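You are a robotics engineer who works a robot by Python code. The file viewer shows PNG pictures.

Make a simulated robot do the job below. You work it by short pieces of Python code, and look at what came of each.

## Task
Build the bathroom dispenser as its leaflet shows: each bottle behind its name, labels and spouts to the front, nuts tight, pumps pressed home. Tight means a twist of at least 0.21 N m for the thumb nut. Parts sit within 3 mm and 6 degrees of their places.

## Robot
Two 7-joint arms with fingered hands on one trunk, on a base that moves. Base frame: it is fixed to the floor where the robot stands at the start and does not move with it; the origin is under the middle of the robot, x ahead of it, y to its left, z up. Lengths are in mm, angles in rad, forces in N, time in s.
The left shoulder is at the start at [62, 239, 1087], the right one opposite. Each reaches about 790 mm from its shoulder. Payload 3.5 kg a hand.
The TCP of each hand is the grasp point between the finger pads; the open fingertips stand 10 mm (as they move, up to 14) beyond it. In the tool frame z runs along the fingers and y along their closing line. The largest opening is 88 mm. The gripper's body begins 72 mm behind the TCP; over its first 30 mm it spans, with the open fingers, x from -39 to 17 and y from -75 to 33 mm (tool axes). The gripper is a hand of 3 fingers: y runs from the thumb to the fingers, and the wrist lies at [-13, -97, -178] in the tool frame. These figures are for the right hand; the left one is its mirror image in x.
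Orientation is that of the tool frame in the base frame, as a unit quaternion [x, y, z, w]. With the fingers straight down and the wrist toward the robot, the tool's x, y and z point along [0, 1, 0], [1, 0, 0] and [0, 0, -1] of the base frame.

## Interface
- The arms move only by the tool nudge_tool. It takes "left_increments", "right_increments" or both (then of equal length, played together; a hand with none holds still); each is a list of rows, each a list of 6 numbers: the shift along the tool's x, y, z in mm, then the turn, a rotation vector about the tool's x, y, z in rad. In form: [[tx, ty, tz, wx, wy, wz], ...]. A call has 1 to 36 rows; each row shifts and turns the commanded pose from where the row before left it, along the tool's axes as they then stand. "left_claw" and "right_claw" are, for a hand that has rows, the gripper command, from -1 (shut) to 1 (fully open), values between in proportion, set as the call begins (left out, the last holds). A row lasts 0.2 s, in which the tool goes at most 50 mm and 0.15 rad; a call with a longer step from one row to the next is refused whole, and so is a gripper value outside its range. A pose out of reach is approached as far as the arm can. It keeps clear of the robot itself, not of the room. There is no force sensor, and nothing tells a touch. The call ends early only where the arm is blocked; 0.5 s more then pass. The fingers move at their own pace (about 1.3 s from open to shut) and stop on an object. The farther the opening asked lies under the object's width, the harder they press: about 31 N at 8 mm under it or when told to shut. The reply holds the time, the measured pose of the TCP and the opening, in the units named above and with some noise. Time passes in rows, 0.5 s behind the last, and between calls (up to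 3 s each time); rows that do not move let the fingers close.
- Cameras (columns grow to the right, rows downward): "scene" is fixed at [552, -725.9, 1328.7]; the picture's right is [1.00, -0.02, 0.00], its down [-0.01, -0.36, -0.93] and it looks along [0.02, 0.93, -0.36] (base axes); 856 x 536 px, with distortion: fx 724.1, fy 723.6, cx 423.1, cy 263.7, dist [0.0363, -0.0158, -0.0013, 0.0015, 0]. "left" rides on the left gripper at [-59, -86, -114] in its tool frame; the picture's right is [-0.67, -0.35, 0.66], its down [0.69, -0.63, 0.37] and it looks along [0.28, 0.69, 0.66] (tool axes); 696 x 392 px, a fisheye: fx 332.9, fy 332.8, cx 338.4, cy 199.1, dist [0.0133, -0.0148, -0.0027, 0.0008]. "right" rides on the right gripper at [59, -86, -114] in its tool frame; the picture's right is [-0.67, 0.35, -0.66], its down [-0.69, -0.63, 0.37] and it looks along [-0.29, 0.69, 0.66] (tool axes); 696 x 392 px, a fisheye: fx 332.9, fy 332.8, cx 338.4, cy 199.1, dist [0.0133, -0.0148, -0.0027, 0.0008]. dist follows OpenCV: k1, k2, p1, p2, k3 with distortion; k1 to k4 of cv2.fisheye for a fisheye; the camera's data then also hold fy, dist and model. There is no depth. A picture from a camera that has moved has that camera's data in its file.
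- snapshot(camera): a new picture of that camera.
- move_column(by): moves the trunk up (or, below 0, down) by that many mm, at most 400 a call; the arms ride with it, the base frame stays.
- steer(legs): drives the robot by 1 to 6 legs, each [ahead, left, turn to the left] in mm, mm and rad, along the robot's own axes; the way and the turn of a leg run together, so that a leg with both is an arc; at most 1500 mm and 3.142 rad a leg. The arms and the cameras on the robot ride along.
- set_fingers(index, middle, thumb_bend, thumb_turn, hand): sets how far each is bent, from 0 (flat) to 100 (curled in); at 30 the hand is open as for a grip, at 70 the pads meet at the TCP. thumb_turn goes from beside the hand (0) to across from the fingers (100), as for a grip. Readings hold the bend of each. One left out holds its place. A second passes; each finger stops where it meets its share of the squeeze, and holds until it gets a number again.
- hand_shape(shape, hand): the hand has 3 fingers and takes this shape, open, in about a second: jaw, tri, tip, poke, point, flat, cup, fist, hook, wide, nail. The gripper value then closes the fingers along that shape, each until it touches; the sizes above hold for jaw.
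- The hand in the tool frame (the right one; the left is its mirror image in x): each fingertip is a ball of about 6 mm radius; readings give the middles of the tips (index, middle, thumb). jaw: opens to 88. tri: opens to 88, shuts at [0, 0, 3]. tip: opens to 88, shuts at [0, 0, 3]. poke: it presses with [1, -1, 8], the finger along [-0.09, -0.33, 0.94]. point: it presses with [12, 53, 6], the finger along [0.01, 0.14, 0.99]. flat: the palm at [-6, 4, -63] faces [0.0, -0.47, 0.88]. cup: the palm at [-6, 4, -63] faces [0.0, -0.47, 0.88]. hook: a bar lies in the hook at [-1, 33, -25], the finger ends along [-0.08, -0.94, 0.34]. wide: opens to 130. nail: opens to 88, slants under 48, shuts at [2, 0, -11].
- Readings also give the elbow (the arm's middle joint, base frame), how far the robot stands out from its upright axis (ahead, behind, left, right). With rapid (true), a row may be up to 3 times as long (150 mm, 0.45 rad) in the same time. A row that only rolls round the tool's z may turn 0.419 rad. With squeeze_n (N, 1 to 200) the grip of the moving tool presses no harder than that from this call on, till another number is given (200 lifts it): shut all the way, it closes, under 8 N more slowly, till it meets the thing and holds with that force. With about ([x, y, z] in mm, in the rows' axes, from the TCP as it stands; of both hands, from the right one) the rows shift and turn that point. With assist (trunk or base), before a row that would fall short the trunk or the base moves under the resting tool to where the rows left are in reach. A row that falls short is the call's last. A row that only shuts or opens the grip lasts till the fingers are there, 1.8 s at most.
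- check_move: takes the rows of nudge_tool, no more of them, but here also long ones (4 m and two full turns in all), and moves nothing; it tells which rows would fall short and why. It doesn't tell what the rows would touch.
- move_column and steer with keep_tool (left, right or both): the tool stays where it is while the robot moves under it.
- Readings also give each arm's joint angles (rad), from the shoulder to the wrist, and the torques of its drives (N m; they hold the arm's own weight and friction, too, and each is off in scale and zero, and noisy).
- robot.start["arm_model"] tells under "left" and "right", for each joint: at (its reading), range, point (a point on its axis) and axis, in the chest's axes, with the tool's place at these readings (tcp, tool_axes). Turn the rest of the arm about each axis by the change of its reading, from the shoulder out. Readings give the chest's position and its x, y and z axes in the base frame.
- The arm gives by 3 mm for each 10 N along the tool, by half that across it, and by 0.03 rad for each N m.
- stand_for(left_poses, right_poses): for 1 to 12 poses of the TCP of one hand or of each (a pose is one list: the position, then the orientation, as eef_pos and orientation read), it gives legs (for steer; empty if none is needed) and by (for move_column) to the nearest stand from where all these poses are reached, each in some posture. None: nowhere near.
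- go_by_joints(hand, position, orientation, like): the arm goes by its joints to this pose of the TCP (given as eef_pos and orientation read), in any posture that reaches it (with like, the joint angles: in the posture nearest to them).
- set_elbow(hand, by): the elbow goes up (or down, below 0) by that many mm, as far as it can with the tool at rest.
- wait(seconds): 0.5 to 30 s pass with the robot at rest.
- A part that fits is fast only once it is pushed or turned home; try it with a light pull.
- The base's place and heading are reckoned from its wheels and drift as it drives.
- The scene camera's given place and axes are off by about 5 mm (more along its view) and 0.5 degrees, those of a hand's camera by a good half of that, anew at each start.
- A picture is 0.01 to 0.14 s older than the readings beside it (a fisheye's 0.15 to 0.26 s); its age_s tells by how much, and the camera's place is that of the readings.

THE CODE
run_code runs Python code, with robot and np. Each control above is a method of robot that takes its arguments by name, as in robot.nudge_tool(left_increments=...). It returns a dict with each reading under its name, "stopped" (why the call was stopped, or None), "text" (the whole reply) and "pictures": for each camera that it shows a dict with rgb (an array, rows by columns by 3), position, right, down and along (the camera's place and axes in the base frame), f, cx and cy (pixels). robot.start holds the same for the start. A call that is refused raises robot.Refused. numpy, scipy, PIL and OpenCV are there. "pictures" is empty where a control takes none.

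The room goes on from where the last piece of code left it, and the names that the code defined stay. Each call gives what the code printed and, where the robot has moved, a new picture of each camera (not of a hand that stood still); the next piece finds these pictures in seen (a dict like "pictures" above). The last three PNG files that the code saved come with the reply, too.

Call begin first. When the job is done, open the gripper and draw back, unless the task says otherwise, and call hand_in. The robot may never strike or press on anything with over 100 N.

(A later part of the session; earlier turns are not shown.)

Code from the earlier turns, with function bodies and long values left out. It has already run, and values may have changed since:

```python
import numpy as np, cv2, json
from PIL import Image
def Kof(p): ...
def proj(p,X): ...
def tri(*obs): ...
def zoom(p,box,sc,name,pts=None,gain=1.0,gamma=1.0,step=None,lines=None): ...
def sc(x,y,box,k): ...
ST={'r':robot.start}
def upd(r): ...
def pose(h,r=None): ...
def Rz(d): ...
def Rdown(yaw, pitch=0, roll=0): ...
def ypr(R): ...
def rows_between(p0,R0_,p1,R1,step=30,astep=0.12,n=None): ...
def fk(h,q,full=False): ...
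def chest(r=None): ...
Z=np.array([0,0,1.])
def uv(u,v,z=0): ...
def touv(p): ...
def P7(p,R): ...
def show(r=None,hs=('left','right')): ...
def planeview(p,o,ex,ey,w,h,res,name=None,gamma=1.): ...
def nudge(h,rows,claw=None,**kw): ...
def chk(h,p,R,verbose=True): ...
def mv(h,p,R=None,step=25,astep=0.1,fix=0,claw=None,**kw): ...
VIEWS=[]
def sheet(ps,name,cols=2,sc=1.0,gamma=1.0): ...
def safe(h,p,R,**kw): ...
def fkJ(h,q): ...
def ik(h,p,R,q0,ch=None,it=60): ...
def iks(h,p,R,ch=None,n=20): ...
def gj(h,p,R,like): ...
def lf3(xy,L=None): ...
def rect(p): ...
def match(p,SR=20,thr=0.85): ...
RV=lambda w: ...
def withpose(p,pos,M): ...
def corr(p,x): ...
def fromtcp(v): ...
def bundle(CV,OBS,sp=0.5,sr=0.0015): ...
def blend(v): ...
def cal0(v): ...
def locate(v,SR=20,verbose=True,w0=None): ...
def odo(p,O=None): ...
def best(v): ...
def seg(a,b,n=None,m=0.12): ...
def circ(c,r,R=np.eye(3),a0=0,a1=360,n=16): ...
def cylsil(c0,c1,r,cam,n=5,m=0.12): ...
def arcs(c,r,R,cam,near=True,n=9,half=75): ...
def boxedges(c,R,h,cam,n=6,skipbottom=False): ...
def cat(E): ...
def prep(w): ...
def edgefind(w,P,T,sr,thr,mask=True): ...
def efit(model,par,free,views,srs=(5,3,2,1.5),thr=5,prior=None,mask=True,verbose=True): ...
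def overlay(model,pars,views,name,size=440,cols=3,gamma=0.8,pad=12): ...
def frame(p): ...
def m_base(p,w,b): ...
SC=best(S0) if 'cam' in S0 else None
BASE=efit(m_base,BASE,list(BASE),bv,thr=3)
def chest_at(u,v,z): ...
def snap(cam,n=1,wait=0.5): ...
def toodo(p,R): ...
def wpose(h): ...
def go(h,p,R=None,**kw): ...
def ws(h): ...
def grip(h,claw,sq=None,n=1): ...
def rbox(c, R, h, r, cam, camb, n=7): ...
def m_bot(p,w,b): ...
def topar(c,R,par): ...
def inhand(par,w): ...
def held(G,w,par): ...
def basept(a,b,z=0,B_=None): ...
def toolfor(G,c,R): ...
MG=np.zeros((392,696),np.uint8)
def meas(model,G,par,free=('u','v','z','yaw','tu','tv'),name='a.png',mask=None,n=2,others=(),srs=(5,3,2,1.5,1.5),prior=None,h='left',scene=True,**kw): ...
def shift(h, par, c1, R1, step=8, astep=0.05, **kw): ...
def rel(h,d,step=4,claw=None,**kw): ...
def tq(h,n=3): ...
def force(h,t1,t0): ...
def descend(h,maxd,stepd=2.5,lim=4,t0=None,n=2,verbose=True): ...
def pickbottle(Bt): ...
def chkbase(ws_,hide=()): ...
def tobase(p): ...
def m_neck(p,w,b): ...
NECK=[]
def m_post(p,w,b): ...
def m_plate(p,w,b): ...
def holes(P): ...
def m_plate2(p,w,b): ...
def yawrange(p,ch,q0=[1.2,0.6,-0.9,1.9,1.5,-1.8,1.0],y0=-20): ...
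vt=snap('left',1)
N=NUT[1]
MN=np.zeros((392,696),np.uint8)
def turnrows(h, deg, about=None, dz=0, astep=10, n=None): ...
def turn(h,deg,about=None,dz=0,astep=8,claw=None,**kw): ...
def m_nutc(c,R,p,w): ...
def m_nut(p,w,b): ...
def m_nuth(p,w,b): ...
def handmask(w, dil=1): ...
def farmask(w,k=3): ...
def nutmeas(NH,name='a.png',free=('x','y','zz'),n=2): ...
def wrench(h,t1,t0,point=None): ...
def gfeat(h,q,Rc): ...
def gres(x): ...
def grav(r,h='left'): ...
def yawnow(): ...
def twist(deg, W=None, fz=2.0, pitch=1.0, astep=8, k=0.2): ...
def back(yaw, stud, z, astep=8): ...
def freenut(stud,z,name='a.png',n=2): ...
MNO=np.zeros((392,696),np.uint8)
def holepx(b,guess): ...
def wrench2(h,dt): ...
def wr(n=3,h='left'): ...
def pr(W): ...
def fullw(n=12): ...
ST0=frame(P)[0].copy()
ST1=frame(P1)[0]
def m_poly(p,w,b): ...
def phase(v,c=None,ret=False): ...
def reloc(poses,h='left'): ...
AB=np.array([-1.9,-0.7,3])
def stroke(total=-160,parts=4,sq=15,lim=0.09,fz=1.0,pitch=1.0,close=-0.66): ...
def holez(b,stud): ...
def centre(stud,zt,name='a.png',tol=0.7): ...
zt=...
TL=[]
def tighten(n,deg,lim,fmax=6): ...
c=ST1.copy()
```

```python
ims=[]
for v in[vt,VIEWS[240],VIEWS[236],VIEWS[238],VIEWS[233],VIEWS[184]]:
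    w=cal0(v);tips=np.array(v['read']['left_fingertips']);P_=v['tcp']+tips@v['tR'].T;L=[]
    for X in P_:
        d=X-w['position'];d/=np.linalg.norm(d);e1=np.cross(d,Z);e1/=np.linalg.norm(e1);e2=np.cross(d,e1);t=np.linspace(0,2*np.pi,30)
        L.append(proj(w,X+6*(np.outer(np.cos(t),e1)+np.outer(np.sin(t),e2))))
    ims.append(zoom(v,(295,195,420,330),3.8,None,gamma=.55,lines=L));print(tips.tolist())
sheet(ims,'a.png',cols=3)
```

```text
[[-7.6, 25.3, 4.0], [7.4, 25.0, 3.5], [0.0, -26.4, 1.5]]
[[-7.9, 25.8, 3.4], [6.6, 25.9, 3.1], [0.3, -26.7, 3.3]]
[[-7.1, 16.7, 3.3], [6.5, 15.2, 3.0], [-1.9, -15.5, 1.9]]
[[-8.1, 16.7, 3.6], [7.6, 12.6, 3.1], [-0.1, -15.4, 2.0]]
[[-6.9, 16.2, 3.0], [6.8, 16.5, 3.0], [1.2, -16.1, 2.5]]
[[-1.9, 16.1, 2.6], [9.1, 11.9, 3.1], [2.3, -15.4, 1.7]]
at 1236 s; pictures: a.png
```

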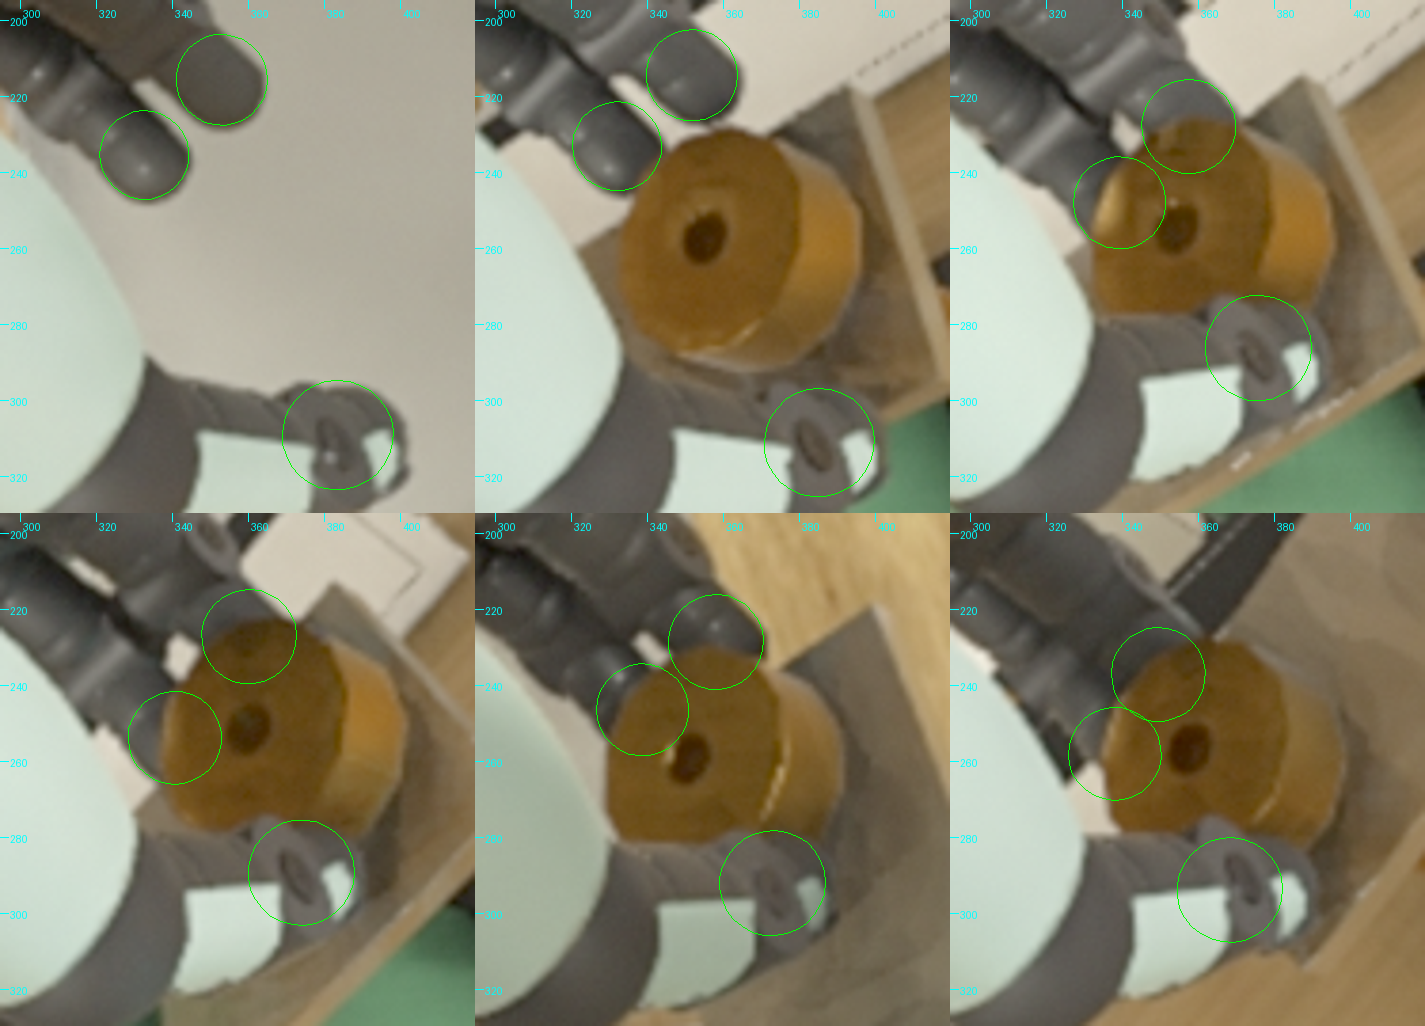

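```python
def nutintool(v,stud,zt):
    a=dict(best(v));a['mask']=MN;t=touv(stud)
    P=efit(m_nut,dict(N,u=t[0],v=t[1],z=zt,tu=0,tv=0),['u','v'],[a],srs=(6,4,2.5,1.5),thr=3,verbose=False);return inhand(P,a)[0]
def tighten2(stud,zt,n,deg,lim,fmax=7):
    g=nutintool(snap('left',1),stud,zt);print('start',g.round(1))
    for i in range(n):
        rows=turnrows('left',deg,AB,astep=3);rows[0][0]+=np.clip(0.7*(g[0]-AB[0]),-1.2,1.2);nudge('left',rows)
        W=wr(2);v=snap('left',1,);TL.append((v,W));g=nutintool(v,stud,zt);pr(W);tips=ST['r']['left_fingertips'];print('   nut',g.round(1),tips)
        if W[5]>lim or np.abs(W[:3]).max()>fmax or abs(tips[2][0]-g[0])>5 or abs(g[0]-AB[0])>3.5: break
    grip('left',-0.1,n=2);return W
AB=np.array([0.6,-0.5,3]);TL=[]
P,a=centre(ST1,948.1,tol=0.5);TL.append((VIEWS[-1],np.zeros(6)))
grip('left',-0.68,26,n=3)
tighten2(ST1,948.1,7,-7,0.30)
back(35,ST1,944.3);P,a=centre(ST1,948.1,tol=1);TL.append((VIEWS[-1],np.zeros(6)))
for v,W in TL:
    ph,e,Q,w=phase(v,c);print(v['id'],'hand yaw %.1f'%ypr(w['tR'])[0],'phase %.1f'%ph,'Mz %.3f'%W[5],'err %.2f'%e)
```

```text
nut uv 633.82 -340.47 n 75 in tool [-2.1 -0.3 -3.5]
  nut uv 633.99 -340.61 n 74 in tool [ 1.1  0.  -4.4]
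  nut uv 633.98 -340.60 n 74 in tool [ 0.2 -1.1 -4.4]
gap 18.2 bend [63.0, 62.0, 60.0, 100.0] tips [[-8.1, 14.4, 2.6], [7.3, 15.8, 2.4], [-1.3, -16.7, 2.0]]
start [ 0.6  0.6 -4.6]
yaw 27.9 [ 634.  -339.9  944. ] F [-2.3 -3.2 -1.3] M [-0.002 -0.012  0.073] t7 -0.109 gap 18.9
   nut [ 0.   0.8 -4.3] [[-7.9, 14.4, 3.1], [8.0, 14.4, 2.2], [-2.1, -15.1, 1.8]]
yaw 21.4 [ 634.  -342.4  943.5] F [-2.2 -3.1 -2.1] M [0.003 0.002 0.226] t7 -0.229 gap 19.8
   nut [ 1.2  0.1 -4.9] [[-7.3, 14.0, 3.0], [7.1, 15.2, 2.5], [-1.1, -17.1, 2.1]]
yaw 14.3 [ 634.7 -341.7  944. ] F [-1.7 -4.1 -1.1] M [ 0.008 -0.012  0.28 ] t7 -0.330 gap 19.6
   nut [ 0.7 -0.1 -4.7] [[-7.3, 14.0, 3.0], [7.1, 15.2, 2.5], [-1.1, -17.3, 1.7]]
yaw 7.5 [ 634.8 -341.8  944.1] F [-2.9 -6.1 -1.4] M [ 0.005 -0.011  0.306] t7 -0.421 gap 19.4
   nut [ 0.8 -0.2 -5. ] [[-7.3, 14.0, 3.0], [7.1, 15.2, 2.5], [-1.1, -17.3, 1.7]]
gap 39.1 bend [52.0, 52.0, 52.0, 100.0] tips [[-7.7, 26.4, 3.4], [6.9, 25.9, 2.4], [-0.3, -26.6, 3.0]]
  nut uv 634.03 -340.49 n 74 in tool [ 1.1  0.7 -2.7]
243 hand yaw 34.9 phase 20.3 Mz 0.000 err 0.30
245 hand yaw 27.9 phase 21.6 Mz 0.073 err 0.25
246 hand yaw 21.3 phase 19.6 Mz 0.226 err 0.25
247 hand yaw 14.2 phase 11.3 Mz 0.280 err 0.24
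248 hand yaw 7.3 phase 5.4 Mz 0.306 err 0.22
249 hand yaw 35.1 phase 6.6 Mz 0.000 err 0.34
at 1256 s; pictures: scene, a.png
```

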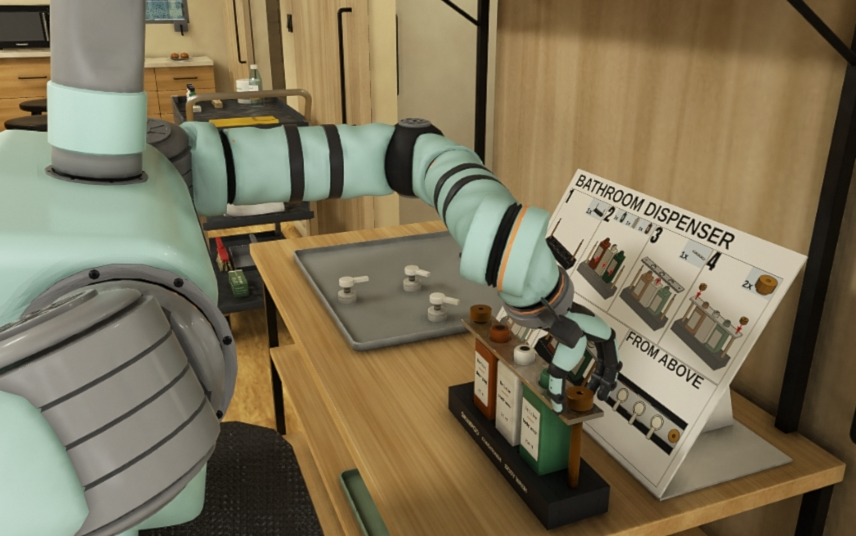

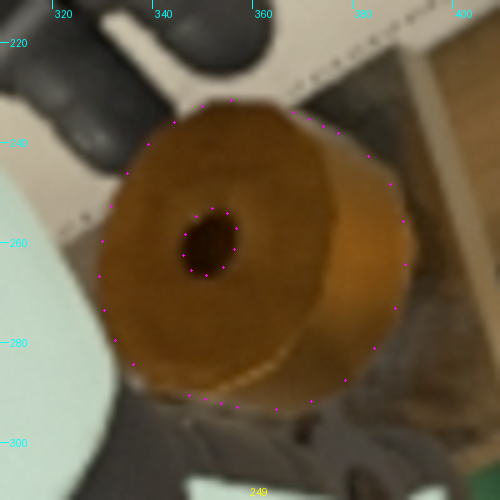

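```python
rel('left',[0,0,45],step=8)
t=touv(ST0);go('left',uv(t[0],t[1],990),Rdown(30),step=20)
go('left',uv(t[0],t[1],962),Rdown(30),step=10)
a=dict(best(snap('left',2)));a['mask']=farmask(a,3)|MNO
P=efit(m_nut,dict(N,u=t[0],v=t[1],z=948,tu=0,tv=0),['u','v'],[a],srs=(5,3,2,1.5),thr=3);g=inhand(P,a)[0];print(g,a['n'])
nudge('left',[[(g[0]-AB[0])/4,(g[1]-AB[1])/4,(g[2]+4)/4,0,0,0]]*4);pr(wr(2))
TL=[];P,a=centre(ST0,948.0,tol=0.5);TL.append((VIEWS[-1],np.zeros(6)))
grip('left',-0.68,26,n=3)
tighten2(ST0,948.0,7,-5,0.275)
back(30,ST0,944.3);P,a=centre(ST0,948.0,tol=1.5);TL.append((VIEWS[-1],np.zeros(6)))
c=ST0.copy();c[2]=948
for v,W in TL:
    ph,e,Q,w=phase(v,c);print(v['id'],'hand yaw %.1f'%ypr(w['tR'])[0],'phase %.1f'%ph,'Mz %.3f'%W[5],'err %.2f'%e)
rel('left',[0,0,50],step=8)
```

```text
n [32] med px 0.25 u=627.48(0.08) v=-121.15(0.07)
[-0.28   0.338 14.628] 86
yaw 29.9 [ 628.4 -121.   944.9] F [ 0.3 -0.2 -0.1] M [ 0.017 -0.007  0.001] t7 -0.003 gap 39.3
  nut uv 627.68 -121.19 n 78 in tool [ 0.7 -0.  -3.3]
gap 19.4 bend [62.0, 62.0, 60.0, 100.0] tips [[-6.8, 14.9, 2.3], [7.0, 15.9, 2.5], [-1.6, -15.2, 1.9]]
start [ 1.3  1.  -5.5]
yaw 25.2 [ 626.8 -120.5  944.2] F [-2.4 -0.5 -1.5] M [ 0.021 -0.012  0.051] t7 -0.003 gap 19.5
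   nut [ 0.6  0.2 -4.5] [[-7.0, 16.0, 3.3], [7.9, 15.0, 3.0], [-0.3, -16.7, 1.8]]
yaw 20.2 [ 626.9 -119.6  944.4] F [-1.   1.5 -1. ] M [-0.013 -0.012  0.116] t7 -0.038 gap 19.3
   nut [-0.4  0.9 -4.7] [[-7.0, 16.0, 3.3], [8.5, 14.3, 2.0], [-0.3, -16.7, 1.8]]
yaw 15.2 [ 628.  -118.9  944.2] F [ 0.5  4.3 -0.8] M [0.007 0.014 0.211] t7 -0.033 gap 19.3
   nut [-1.9  0.2 -4.1] [[-7.0, 16.0, 3.3], [7.4, 14.9, 2.4], [-0.3, -16.7, 1.8]]
yaw 10.5 [ 628.6 -118.6  944.1] F [-1.2  7.7  0.1] M [0.001 0.004 0.283] t7 0.017 gap 19.3
   nut [-1.6 -0.5 -4.6] [[-7.0, 16.0, 3.3], [7.1, 13.9, 3.5], [-0.3, -16.7, 1.8]]
gap 39.7 bend [52.0, 52.0, 52.0, 100.0] tips [[-7.5, 24.7, 3.2], [7.4, 26.3, 2.7], [0.3, -26.8, 3.0]]
  nut uv 627.57 -121.04 n 78 in tool [ 0.6 -0.2 -3.8]
251 hand yaw 30.0 phase 3.1 Mz 0.000 err 0.26
253 hand yaw 25.2 phase 1.5 Mz 0.051 err 0.28
254 hand yaw 20.2 phase 1.6 Mz 0.116 err 0.23
255 hand yaw 15.2 phase 4.0 Mz 0.211 err 0.31
256 hand yaw 10.5 phase 0.6 Mz 0.283 err 0.28
257 hand yaw 30.4 phase 1.9 Mz 0.000 err 0.27
at 1282 s; pictures: scene, left, a.png
```

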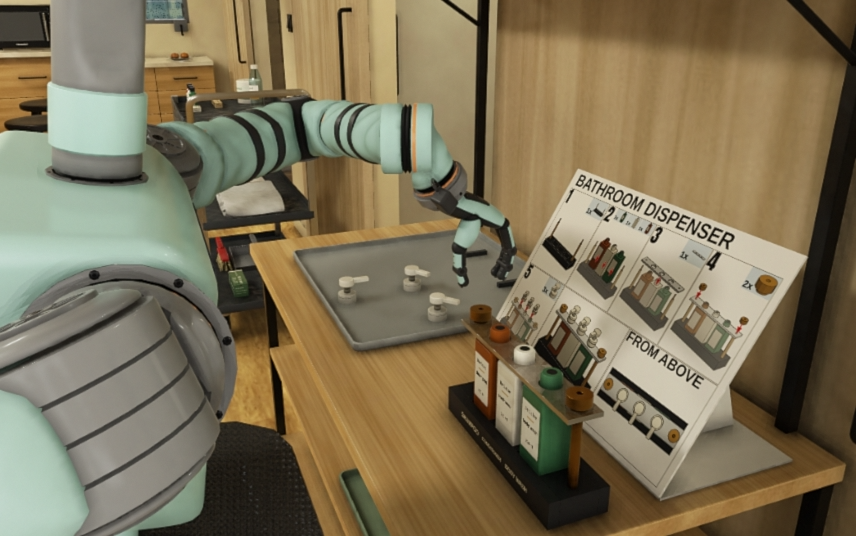

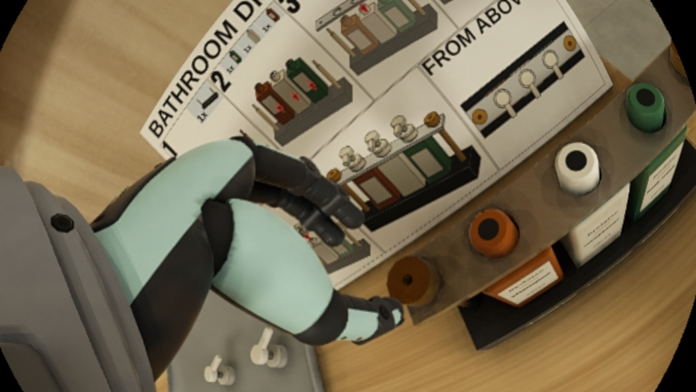

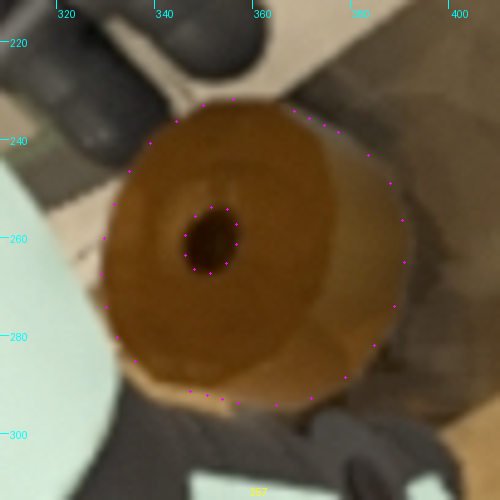

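```python
sheet([zoom(VIEWS[113],(570,50,696,190),5,None),zoom(VIEWS[195],(590,30,696,160),5.4,None),zoom(VIEWS[120],(370,20,500,160),5,None),zoom(VIEWS[115],(320,255,470,330),4.6,None)],'a.png')
```

```text
at 1282 s; pictures: a.png
```

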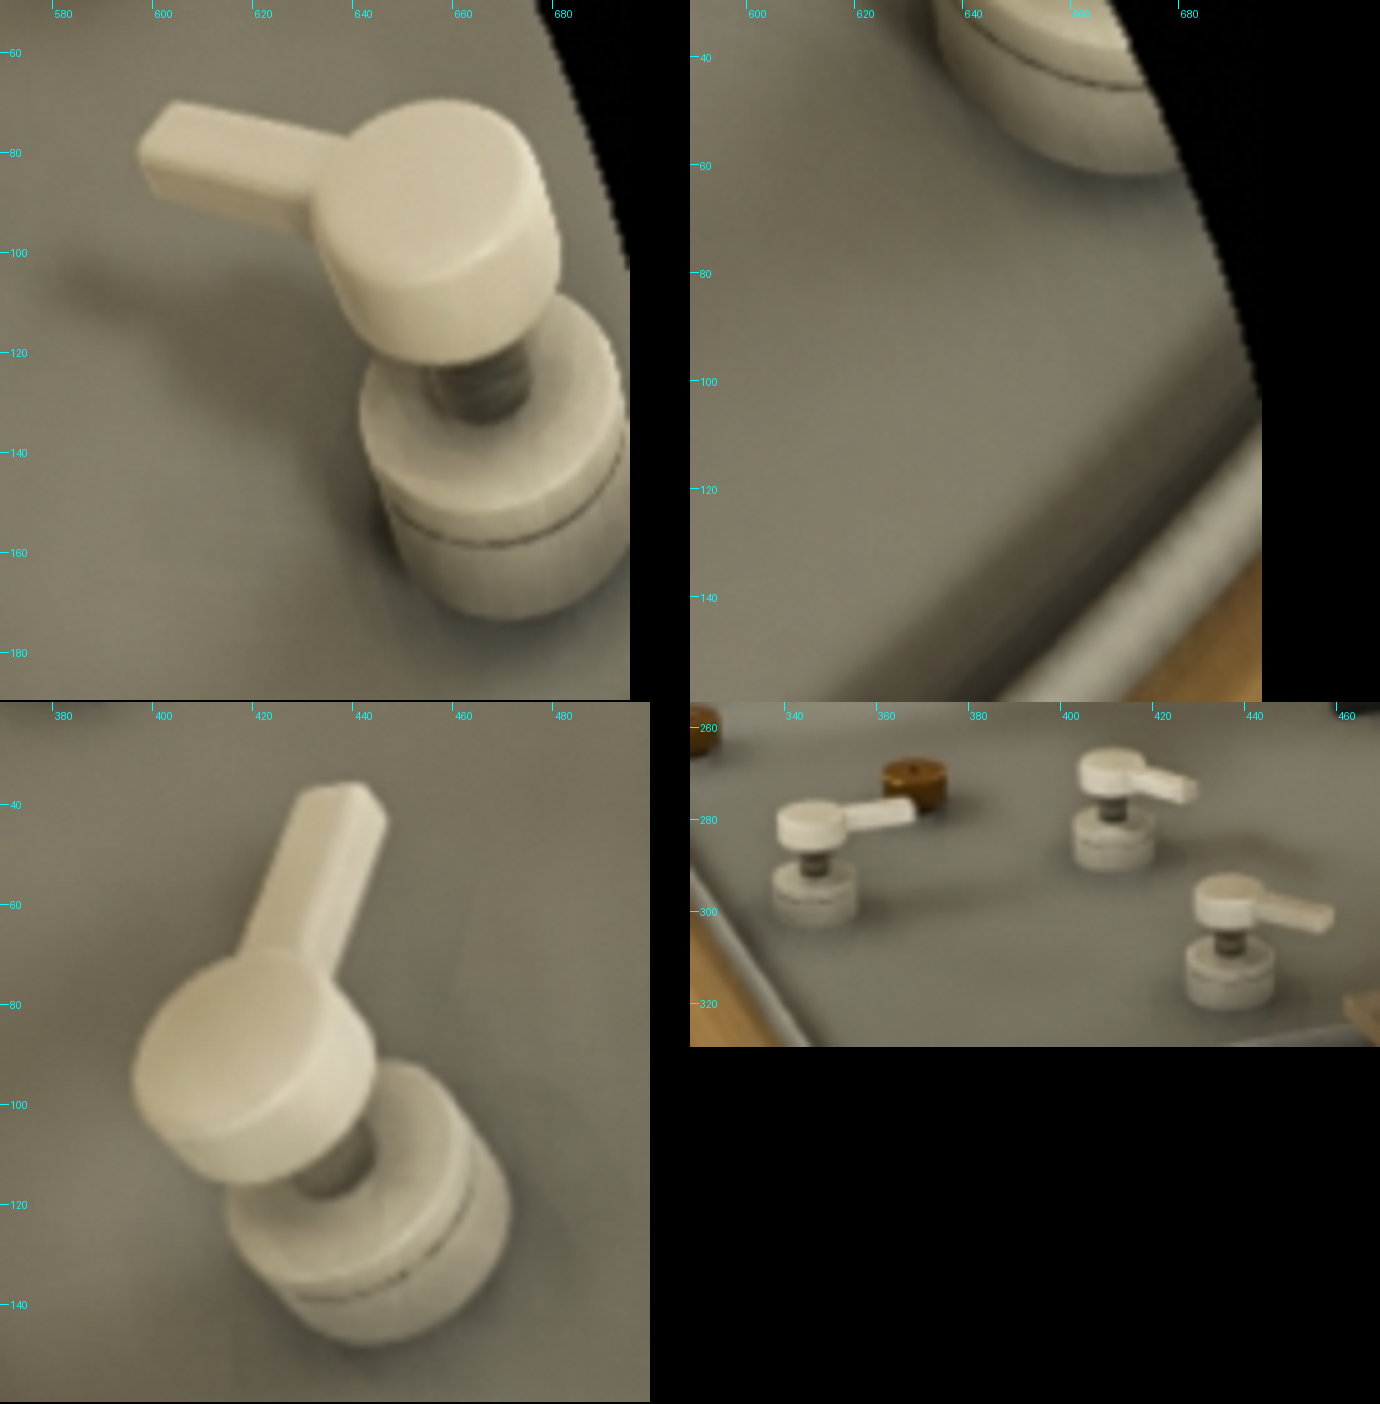

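```python
def m_pumpc(c,R,p,w,b=None):
    # c: middle of the collar's bottom; R x axis = spout
    cam=w['position'];z=R[:,2];cb=(b if b is not None else R.T@(cam-c))
    E=cylsil(c+z*1,c+z*(p['hc']-2),p['rc'],cam,5)+cylsil(c+z*(p['h0']+1),c+z*(p['h1']-2),p['rh'],cam,4)
    E+=[arcs(c+z*0.3,p['rc']-.3,R,cam,True,11,70),arcs(c+z*(p['h1']-.5),p['rh']-.5,R,cam,False,11,75),arcs(c+z*p['hl'],p['rc'],R,cam,True,9,55)]
    o=c+R@[(p['ls']+14)/2,0,p['zs']];h=np.array([(p['ls']-14)/2,p['ws']/2,p['ts']/2]);camb=cb-[(p['ls']+14)/2,0,p['zs']]
    for ax in range(3):
        i,j=[k for k in range(3) if k!=ax]
        for si in(-1,1):
            for sj in(-1,1):
                if ax!=0 and si==-1: continue
                if (si*camb[i]>h[i])!=(sj*camb[j]>h[j]):
                    a=np.zeros(3);a[i]=si*h[i];a[j]=sj*h[j];e=a.copy();a[ax]=-h[ax];e[ax]=h[ax];E.append(seg(o+R@a,o+R@e,10 if ax==0 else 3,.15))
    return E
def m_pump(p,w,b):
    cb,Rb=frame(b);q=dict(p);c,R=frame(p);return m_pumpc(c,R,p,w,Rb.T@(w['position']-cb))
pv=[best(VIEWS[i]) for i in(112,113,120,122,15,9,115)]
X,e=tri((pv[1],(655,87)),(pv[0],(622,196)),(pv[6],(346,278)));print(touv(X),e)
XB,e=tri((pv[2],(416,88)),(pv[0],(465,95)),(pv[6],(411,267)));print(touv(XB),e)
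XC,e=tri((best(VIEWS[85]),(657,241)),(best(VIEWS[32]),(589,141)),(pv[6],(436,294.5)));print(touv(XC),e)
PD=dict(z=803.3,rc=15,hc=20,hl=14,h0=33,h1=46,rh=12.5,ls=42,ws=9,ts=7,zs=41)
PUMP=[]
for X_,y,views in[(X,12,pv),(XB,-40,pv),(XC,-35,[best(VIEWS[i]) for i in(85,32,34,27,16,9,115)])]:
    t=touv(X_);P=dict(PD,u=t[0],v=t[1],yaw=y);P['h1']=t[2]-803.3 if not PUMP else PD['h1']
    if not PUMP: P['h0']=P['h1']-13;P['zs']=P['h1']-4.5
    P=efit(m_pump,P,['u','v','yaw'],views,srs=(7,5,3));P=efit(m_pump,P,['u','v','yaw','z','rc','hl','h1','rh','ls','ws','ts','zs'],views,srs=(4,3,2,1.5),prior=dict(z=.7,ts=1,ws=1,zs=2))
    PUMP.append(P);PD.update({k:P[k] for k in PD})
    if len(PUMP)<3: overlay(m_pump,P,[views[i] for i in(0,1,2,3,4,6)],'ab'[len(PUMP)-1]+'.png',size=420,pad=6)
    else: overlay(m_pump,P,views[:3],'c.png',size=420,pad=6)
```

```text
[555.755 284.177 845.259] [1.5, 0.3, 1.2]
[682.312 295.316 844.484] [0.2, 1.0, 0.8]
[679.386 160.529 845.173] [0.7, 1.0, 0.4]
n [70, 50, 64, 63, 74, 72, 75] med px 0.80 u=555.25(0.03) v=284.99(0.04) yaw=17.40(0.11)
n [73, 53, 65, 75, 73, 69, 71] med px 0.46 u=555.73(0.03) v=283.94(0.04) yaw=20.28(0.12) z=802.54(0.22) rc=16.14(0.04) hl=15.82(0.23) h1=42.35(0.23) rh=13.06(0.04) ls=39.44(0.12) ws=9.44(0.09) ts=6.18(0.17) zs=37.77(0.23)
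n [73, 72, 72, 69, 73, 73, 75] med px 0.42 u=683.22(0.05) v=294.55(0.03) yaw=-38.79(0.13)
n [70, 69, 73, 68, 72, 73, 73] med px 0.35 u=683.36(0.11) v=294.43(0.04) yaw=-38.94(0.28) z=802.34(0.15) rc=16.13(0.05) hl=14.94(0.17) h1=42.58(0.18) rh=13.14(0.06) ls=39.34(0.18) ws=9.06(0.20) ts=6.82(0.18) zs=37.72(0.18)
n [75, 73, 73, 74, 73, 74, 74] med px 0.50 u=679.35(0.04) v=158.13(0.04) yaw=-28.87(0.11)
n [69, 73, 65, 74, 73, 73, 71] med px 0.35 u=679.36(0.05) v=157.80(0.05) yaw=-28.99(0.13) z=803.11(0.28) rc=16.41(0.05) hl=13.62(0.30) h1=41.05(0.36) rh=13.27(0.08) ls=40.01(0.14) ws=9.61(0.11) ts=7.12(0.37) zs=35.28(0.32)
at 1282 s; pictures: a.png, b.png, c.png
```

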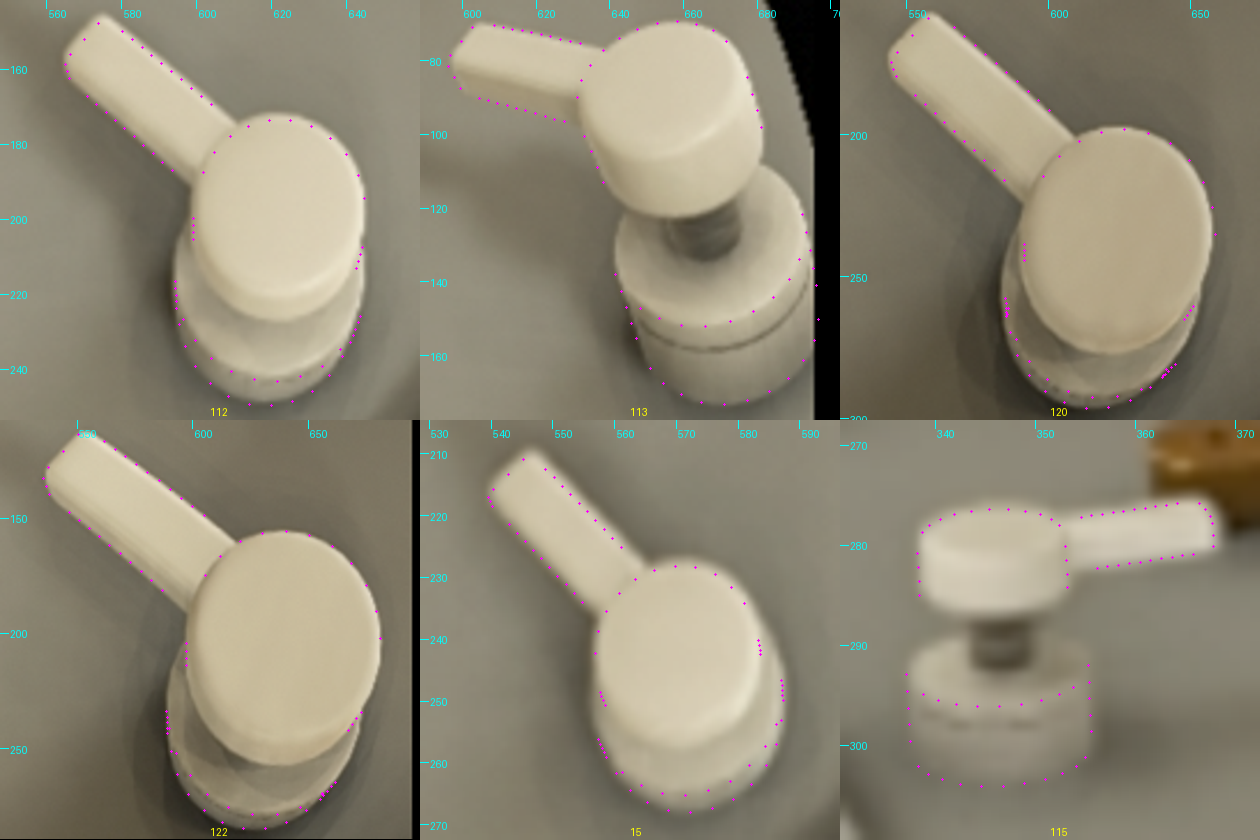

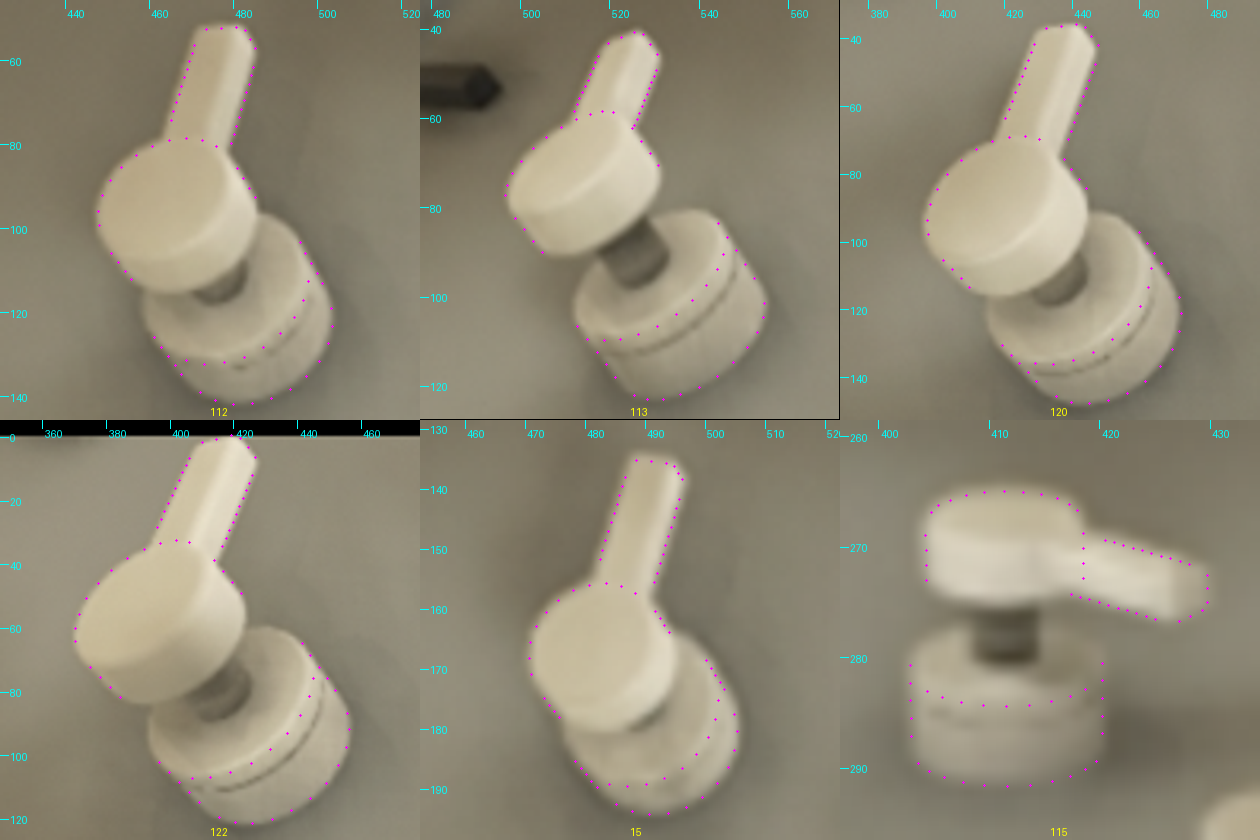

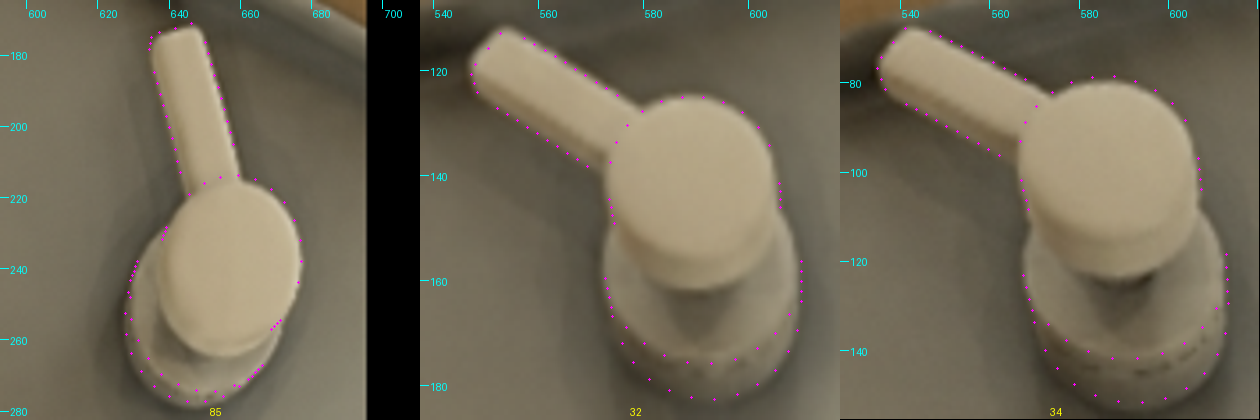

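```python
PD=dict(z=802.5,rc=16.15,hc=16,hl=15.3,h0=30,h1=42.3,rh=13.1,ls=39.5,ws=9.2,ts=6.7,zs=37.6)
for P in PUMP: P.update(PD)
SF=BASE['yaw']+180;print(SF)
for P in PUMP:
    q,e,m,el=ik('left',uv(P['u'],P['v'],841),Rdown(P['yaw']+90),[0.6,1.2,-0.3,1.7,1.2,-1.8,2]);print(P['yaw']+90,q,round(e,1),round(m,2),touv(el).round())
for k in(1,0,-1):
    q,e,m,el=ik('left',basept(0,58*k,180),Rdown(SF+90-360),[1.2,0.8,-0.8,1.8,2,-1.5,0.2]);print(q,round(e,1),round(m,2),touv(el).round())
grip('left',1,200)
NV=[]
for p,R in[(uv(620,-130,990),Rdown(15)),(uv(625,-210,985),Rdown(25)),(uv(630,-290,985),Rdown(35)),(uv(590,-170,990),Rdown(20,18))]:
    if go('left',p,R): NV.append(best(snap('left',2)))
NV.append(best(snap('scene',3)));print([w['n'] for w in NV])
B2=chkbase(NV,(1,0,-1));BASE.update(B2)
def m_neck(p,w,b):
    c,R=frame(p);cam=w['position']
    return [circ(c,p['rh'],R,n=14)]+cylsil(c-Z*3,c-Z*11,p['r'],cam,3)
NECK0=NECK;NECK=[]
for P in NECK0:
    P=efit(m_neck,P,['u','v','z'],NV,srs=(4,3,2,1.5));NECK.append(P);print(tobase(frame(P)[0]))
```

```text
201.6954544323623
110.28398659462569 [ 0.102  1.346 -0.092  1.809  1.377 -2.042  2.537] 0.0 0.46 [ 263.  237. 1053.]
51.06228470920323 [ 0.36   1.292 -0.211  1.41   1.23  -1.138  0.982] 0.0 1.1 [ 309.  227. 1044.]
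61.01301989751501 [ 0.455  1.192 -0.35   1.816  1.099 -1.646  1.743] 0.0 0.7 [ 332.  212. 1020.]
[ 1.12   0.983 -0.645  1.894  2.215 -1.614 -0.029] 0.0 0.62 [ 470.  138. 1067.]
[ 1.221  0.851 -0.739  1.86   2.113 -1.572  0.069] 0.0 0.65 [ 500.   99. 1068.]
[ 1.315  0.709 -0.821  1.788  2.024 -1.534  0.142] 0.0 0.73 [ 524.   55. 1071.]
gap 80.8 bend [31.0, 30.0, 36.0, 98.0] tips [[-7.4, 47.8, 3.8], [6.4, 49.5, 3.5], [0.4, -50.4, 1.5]]
skip [ 589.347 -167.223  989.046] [20.053 18.     0.   ] left hand would fall short: row 4 (row 4: joint 4, 6 at its end (1 is at the shoulder); short by 20.0 mm and 0.07 rad; the last pose is in reach with the trunk moved by 50.0 mm; with assist the robot looks for a place from which the rows are in reach)
[102, 94, 86, 0]
n [81, 55, 75, 120] med px 0.27 u=630.32(0.04) v=-230.99(0.04) yaw=21.65(0.02)
n [20, 3, 17, 20] med px 0.16 u=628.83(0.09) v=-172.76(0.07) z=945.24(0.11)
[  0.179  58.246 143.161]
n [20, 20, 0, 16] med px 0.09 u=630.90(0.07) v=-231.11(0.04) z=945.30(0.12)
[  0.578  -0.143 143.223]
n [19, 20, 20, 20] med px 0.11 u=632.64(0.06) v=-288.54(0.04) z=945.26(0.09)
[  0.669 -57.6   143.176]
at 1297 s; pictures: scene, left
```

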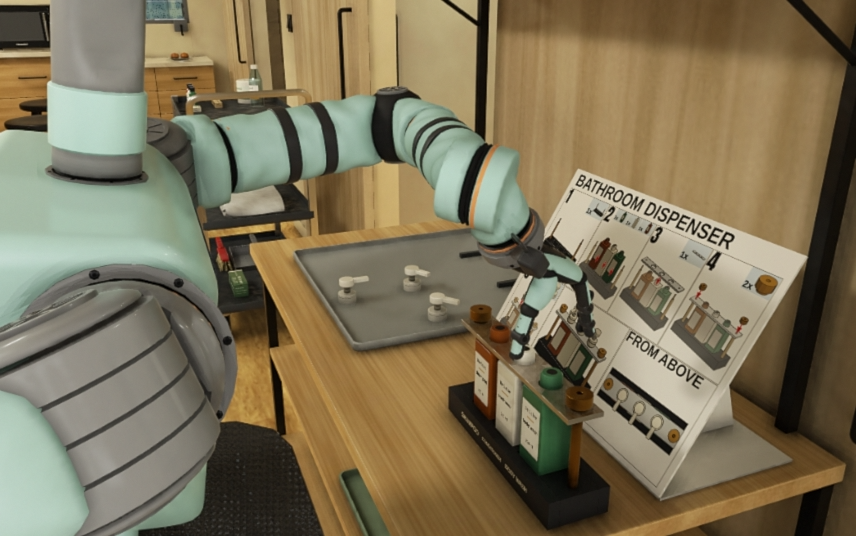

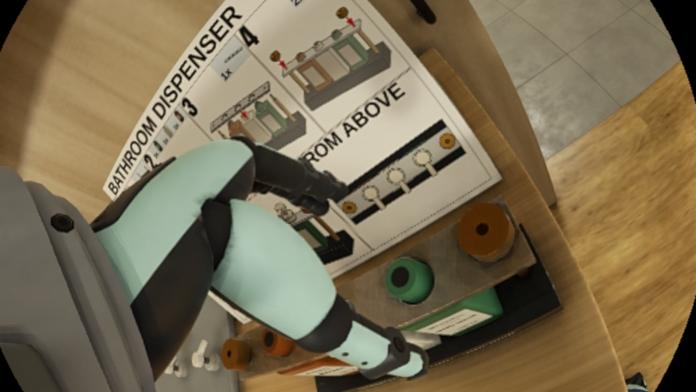

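```python
print(PUMP, PD, NECK, BASE)
print(ws('left'))
```

```text
[{'z': 802.5, 'rc': 16.15, 'hc': 16, 'hl': 15.3, 'h0': 30, 'h1': 42.3, 'rh': 13.1, 'ls': 39.5, 'ws': 9.2, 'ts': 6.7, 'zs': 37.6, 'u': 555.7310755120319, 'v': 283.94202457451007, 'yaw': 20.283986594625684}, {'z': 802.5, 'rc': 16.15, 'hc': 16, 'hl': 15.3, 'h0': 30, 'h1': 42.3, 'rh': 13.1, 'ls': 39.5, 'ws': 9.2, 'ts': 6.7, 'zs': 37.6, 'u': 683.3553515770158, 'v': 294.42937924165307, 'yaw': -38.93771529079677}, {'z': 802.5, 'rc': 16.15, 'hc': 16, 'hl': 15.3, 'h0': 30, 'h1': 42.3, 'rh': 13.1, 'ls': 39.5, 'ws': 9.2, 'ts': 6.7, 'zs': 37.6, 'u': 679.3557229712126, 'v': 157.8007959598167, 'yaw': -28.98698010248499}] {'z': 802.5, 'rc': 16.15, 'hc': 16, 'hl': 15.3, 'h0': 30, 'h1': 42.3, 'rh': 13.1, 'ls': 39.5, 'ws': 9.2, 'ts': 6.7, 'zs': 37.6} [{'u': 628.8258777828426, 'v': -172.7597079081599, 'z': 945.2412938220685, 'yaw': 0, 'rh': 5.7096981295179745, 'r': 12.108194316885934}, {'u': 630.9022806775895, 'v': -231.11396700607176, 'z': 945.3034650486555, 'yaw': 0, 'rh': 5.64185554846137, 'r': 12.06863230557264}, {'u': 632.6447708365783, 'v': -288.5447121811341, 'z': 945.2564809081213, 'yaw': 0, 'rh': 5.781973180549823, 'r': 12.129155896153971}] {'u': 630.3206565353674, 'v': -230.9872523831492, 'z': 802.08071122869, 'yaw': 21.64697019649911, 'W': 74.61356555033107, 'L': 249.36340035851526, 'H': 33.360973060163495, 'px': 0.19457233951428576, 'qx': 0.21031097879404487, 'pitch': 58.04169844781264, 'pw': 47.18361898571138, 'pl': 47.2385578790508, 'post': 110.09836004026367, 'zs': 130.19192150343713, 'zt': 142.31351128869574, 'r1': 5.291195267099132, 'r2': 2.803498128716645}
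left uvz [ 630.77 -289.88  986.75] ypr [35.18 -0.1  -0.31] gap 80.8 q [ 1.73  0.61 -1.27  2.    1.87 -2.26  2.76] elbow [ 553.  -11. 1170.]
None
at 1297 s; pictures: none, as the robot has not moved
```

```python
v=snap('scene',1); Image.fromarray(v['rgb']).resize((1712,1072),Image.BICUBIC).save('a.png')
```

```text
at 1300 s; pictures: scene, a.png
```

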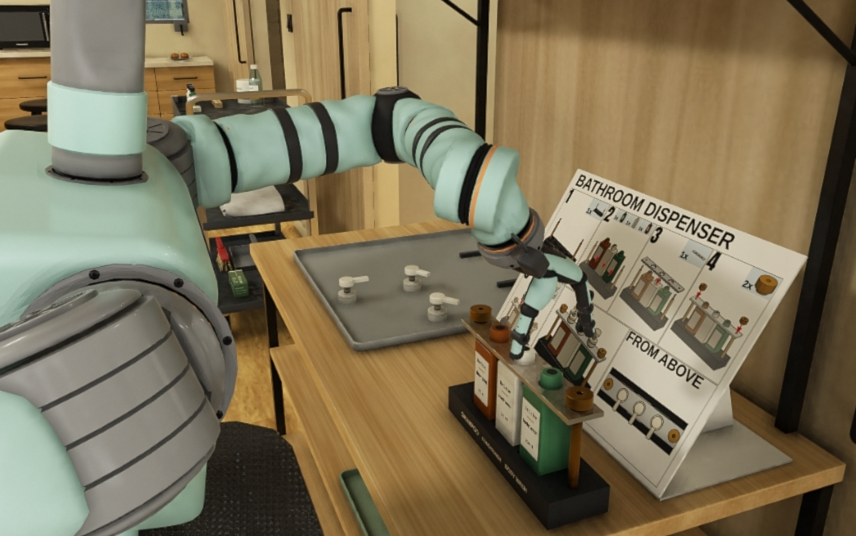

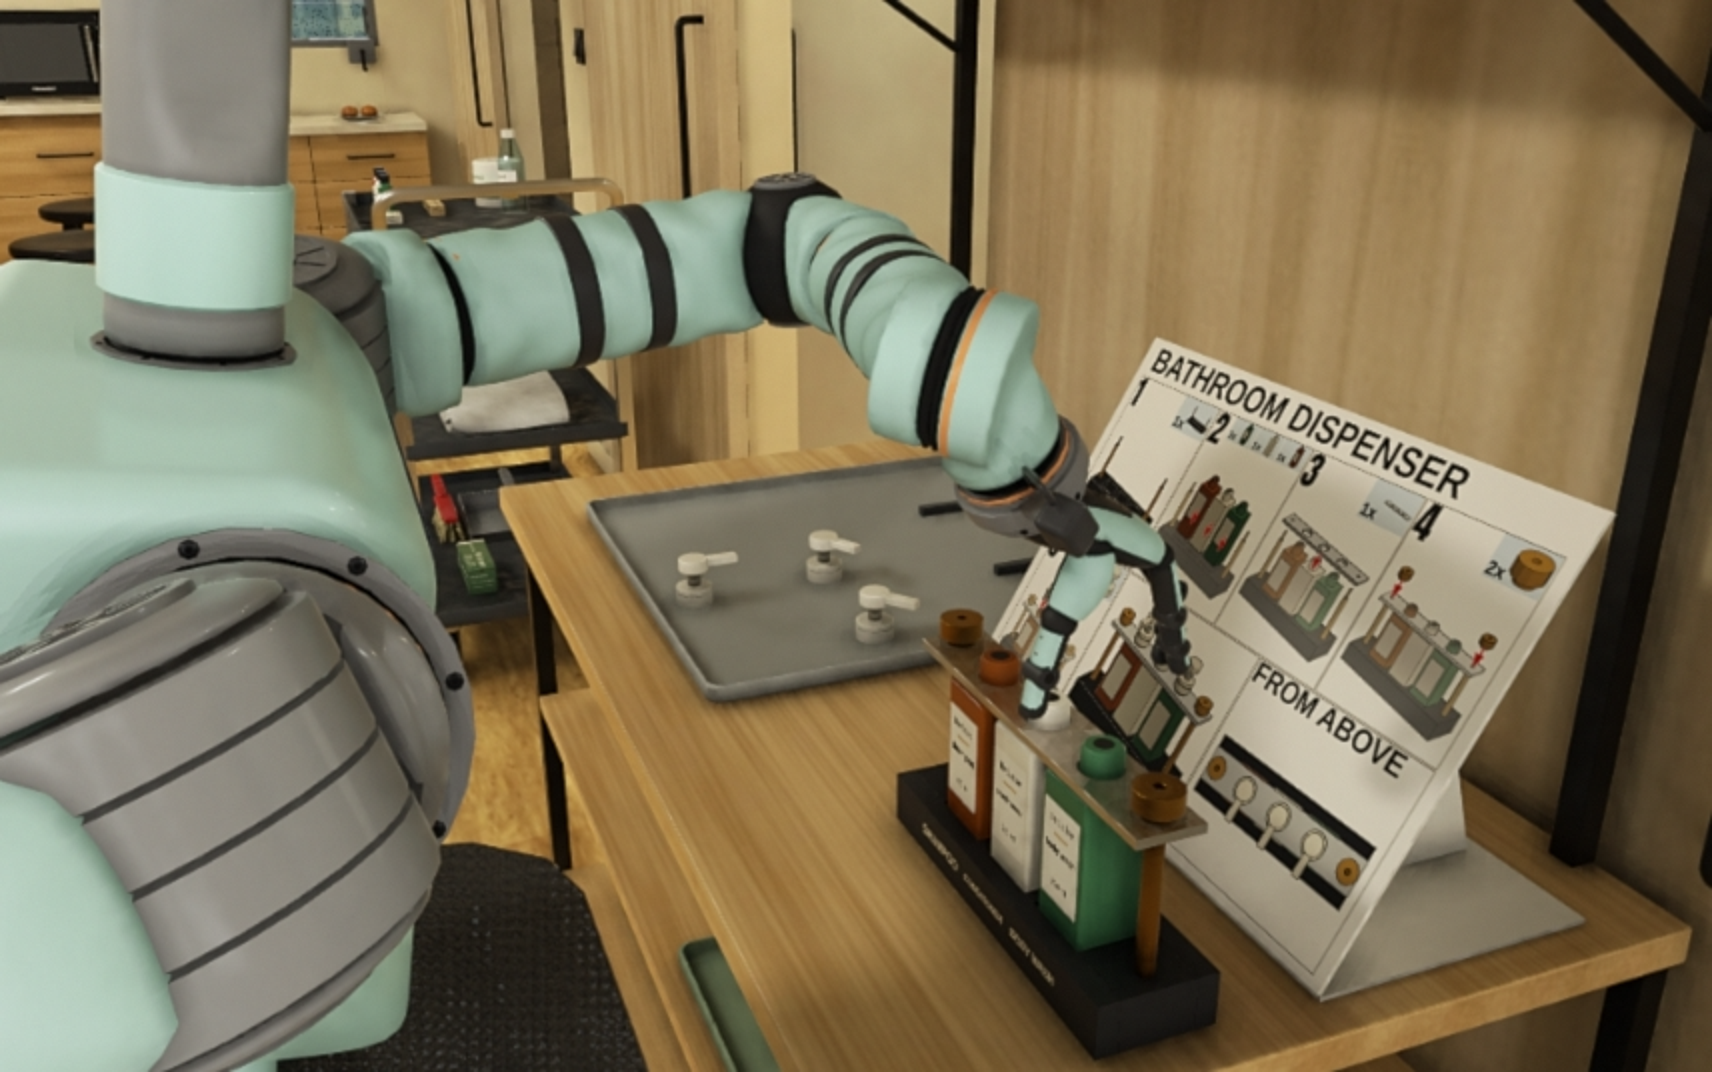

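```python
print(go('left',uv(615,-280,1040),Rdown(35)));ws('left')
print(go('left',uv(600,-50,1040),Rdown(35)));ws('left')
print(go('left',uv(620,150,980),Rdown(45)));ws('left')
v1=snap('left',2);w1=best(v1);print(w1['n'])
```

```text
True
left uvz [ 615.26 -281.02 1039.85] ypr [35.02  0.15  0.21] gap 80.8 q [ 1.86  0.68 -1.25  2.05  2.05 -2.3   2.79] elbow [ 541.   -4. 1218.]
True
left uvz [ 599.78  -49.9  1039.85] ypr [34.77 -0.15  0.05] gap 80.8 q [ 1.33  1.48 -0.8   2.42  1.88 -1.99  2.14] elbow [ 393.  204. 1183.]
True
left uvz [620.92 152.09 980.05] ypr [44.92 -0.    0.  ] gap 80.8 q [ 0.81  1.98 -0.78  2.13  1.51 -1.1   1.5 ] elbow [ 266.  227. 1233.]
0
at 1309 s; pictures: scene, left
```

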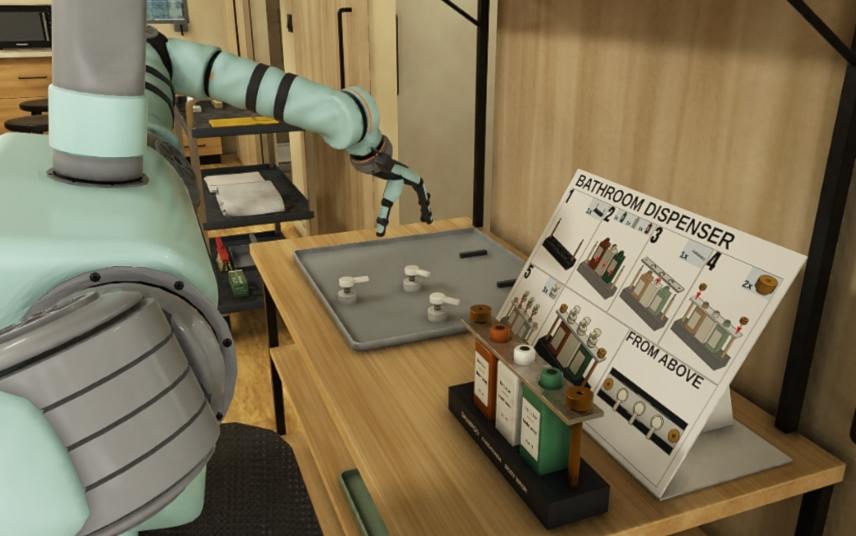

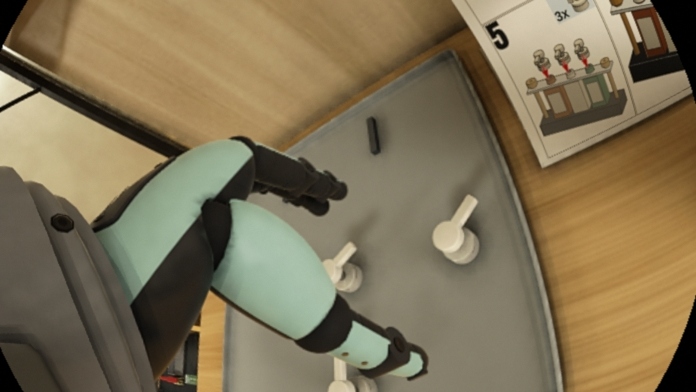

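```python
C=PUMP[2]
print(go('left',uv(C['u']-5,C['v'],900),Rdown(61)));ws('left')
v2=snap('left',2);w2=best(v2);w2['mask']=MG;w1['mask']=MG;vs=best(snap('scene',3))
Pc=efit(m_pump,C,['u','v','yaw'],[w1,w2,vs],srs=(5,3,2,1.5))
Pc2=efit(m_pump,C,['u','v','yaw'],[w2],srs=(5,3,2,1.5))
overlay(m_pump,Pc,[w1,w2,vs],'a.png',size=460,pad=20)
```

```text
True
left uvz [670.98 155.96 898.65] ypr [60.98 -0.5   0.11] gap 80.8 q [ 0.83  1.58 -0.83  1.93  1.33 -1.46  1.89] elbow [ 340.  232. 1140.]
n [70, 69, 72] med px 0.49 u=678.51(0.06) v=158.39(0.06) yaw=-28.88(0.19)
n [69] med px 0.16 u=678.41(0.06) v=158.29(0.07) yaw=-28.77(0.18)
at 1316 s; pictures: scene, left, a.png
```

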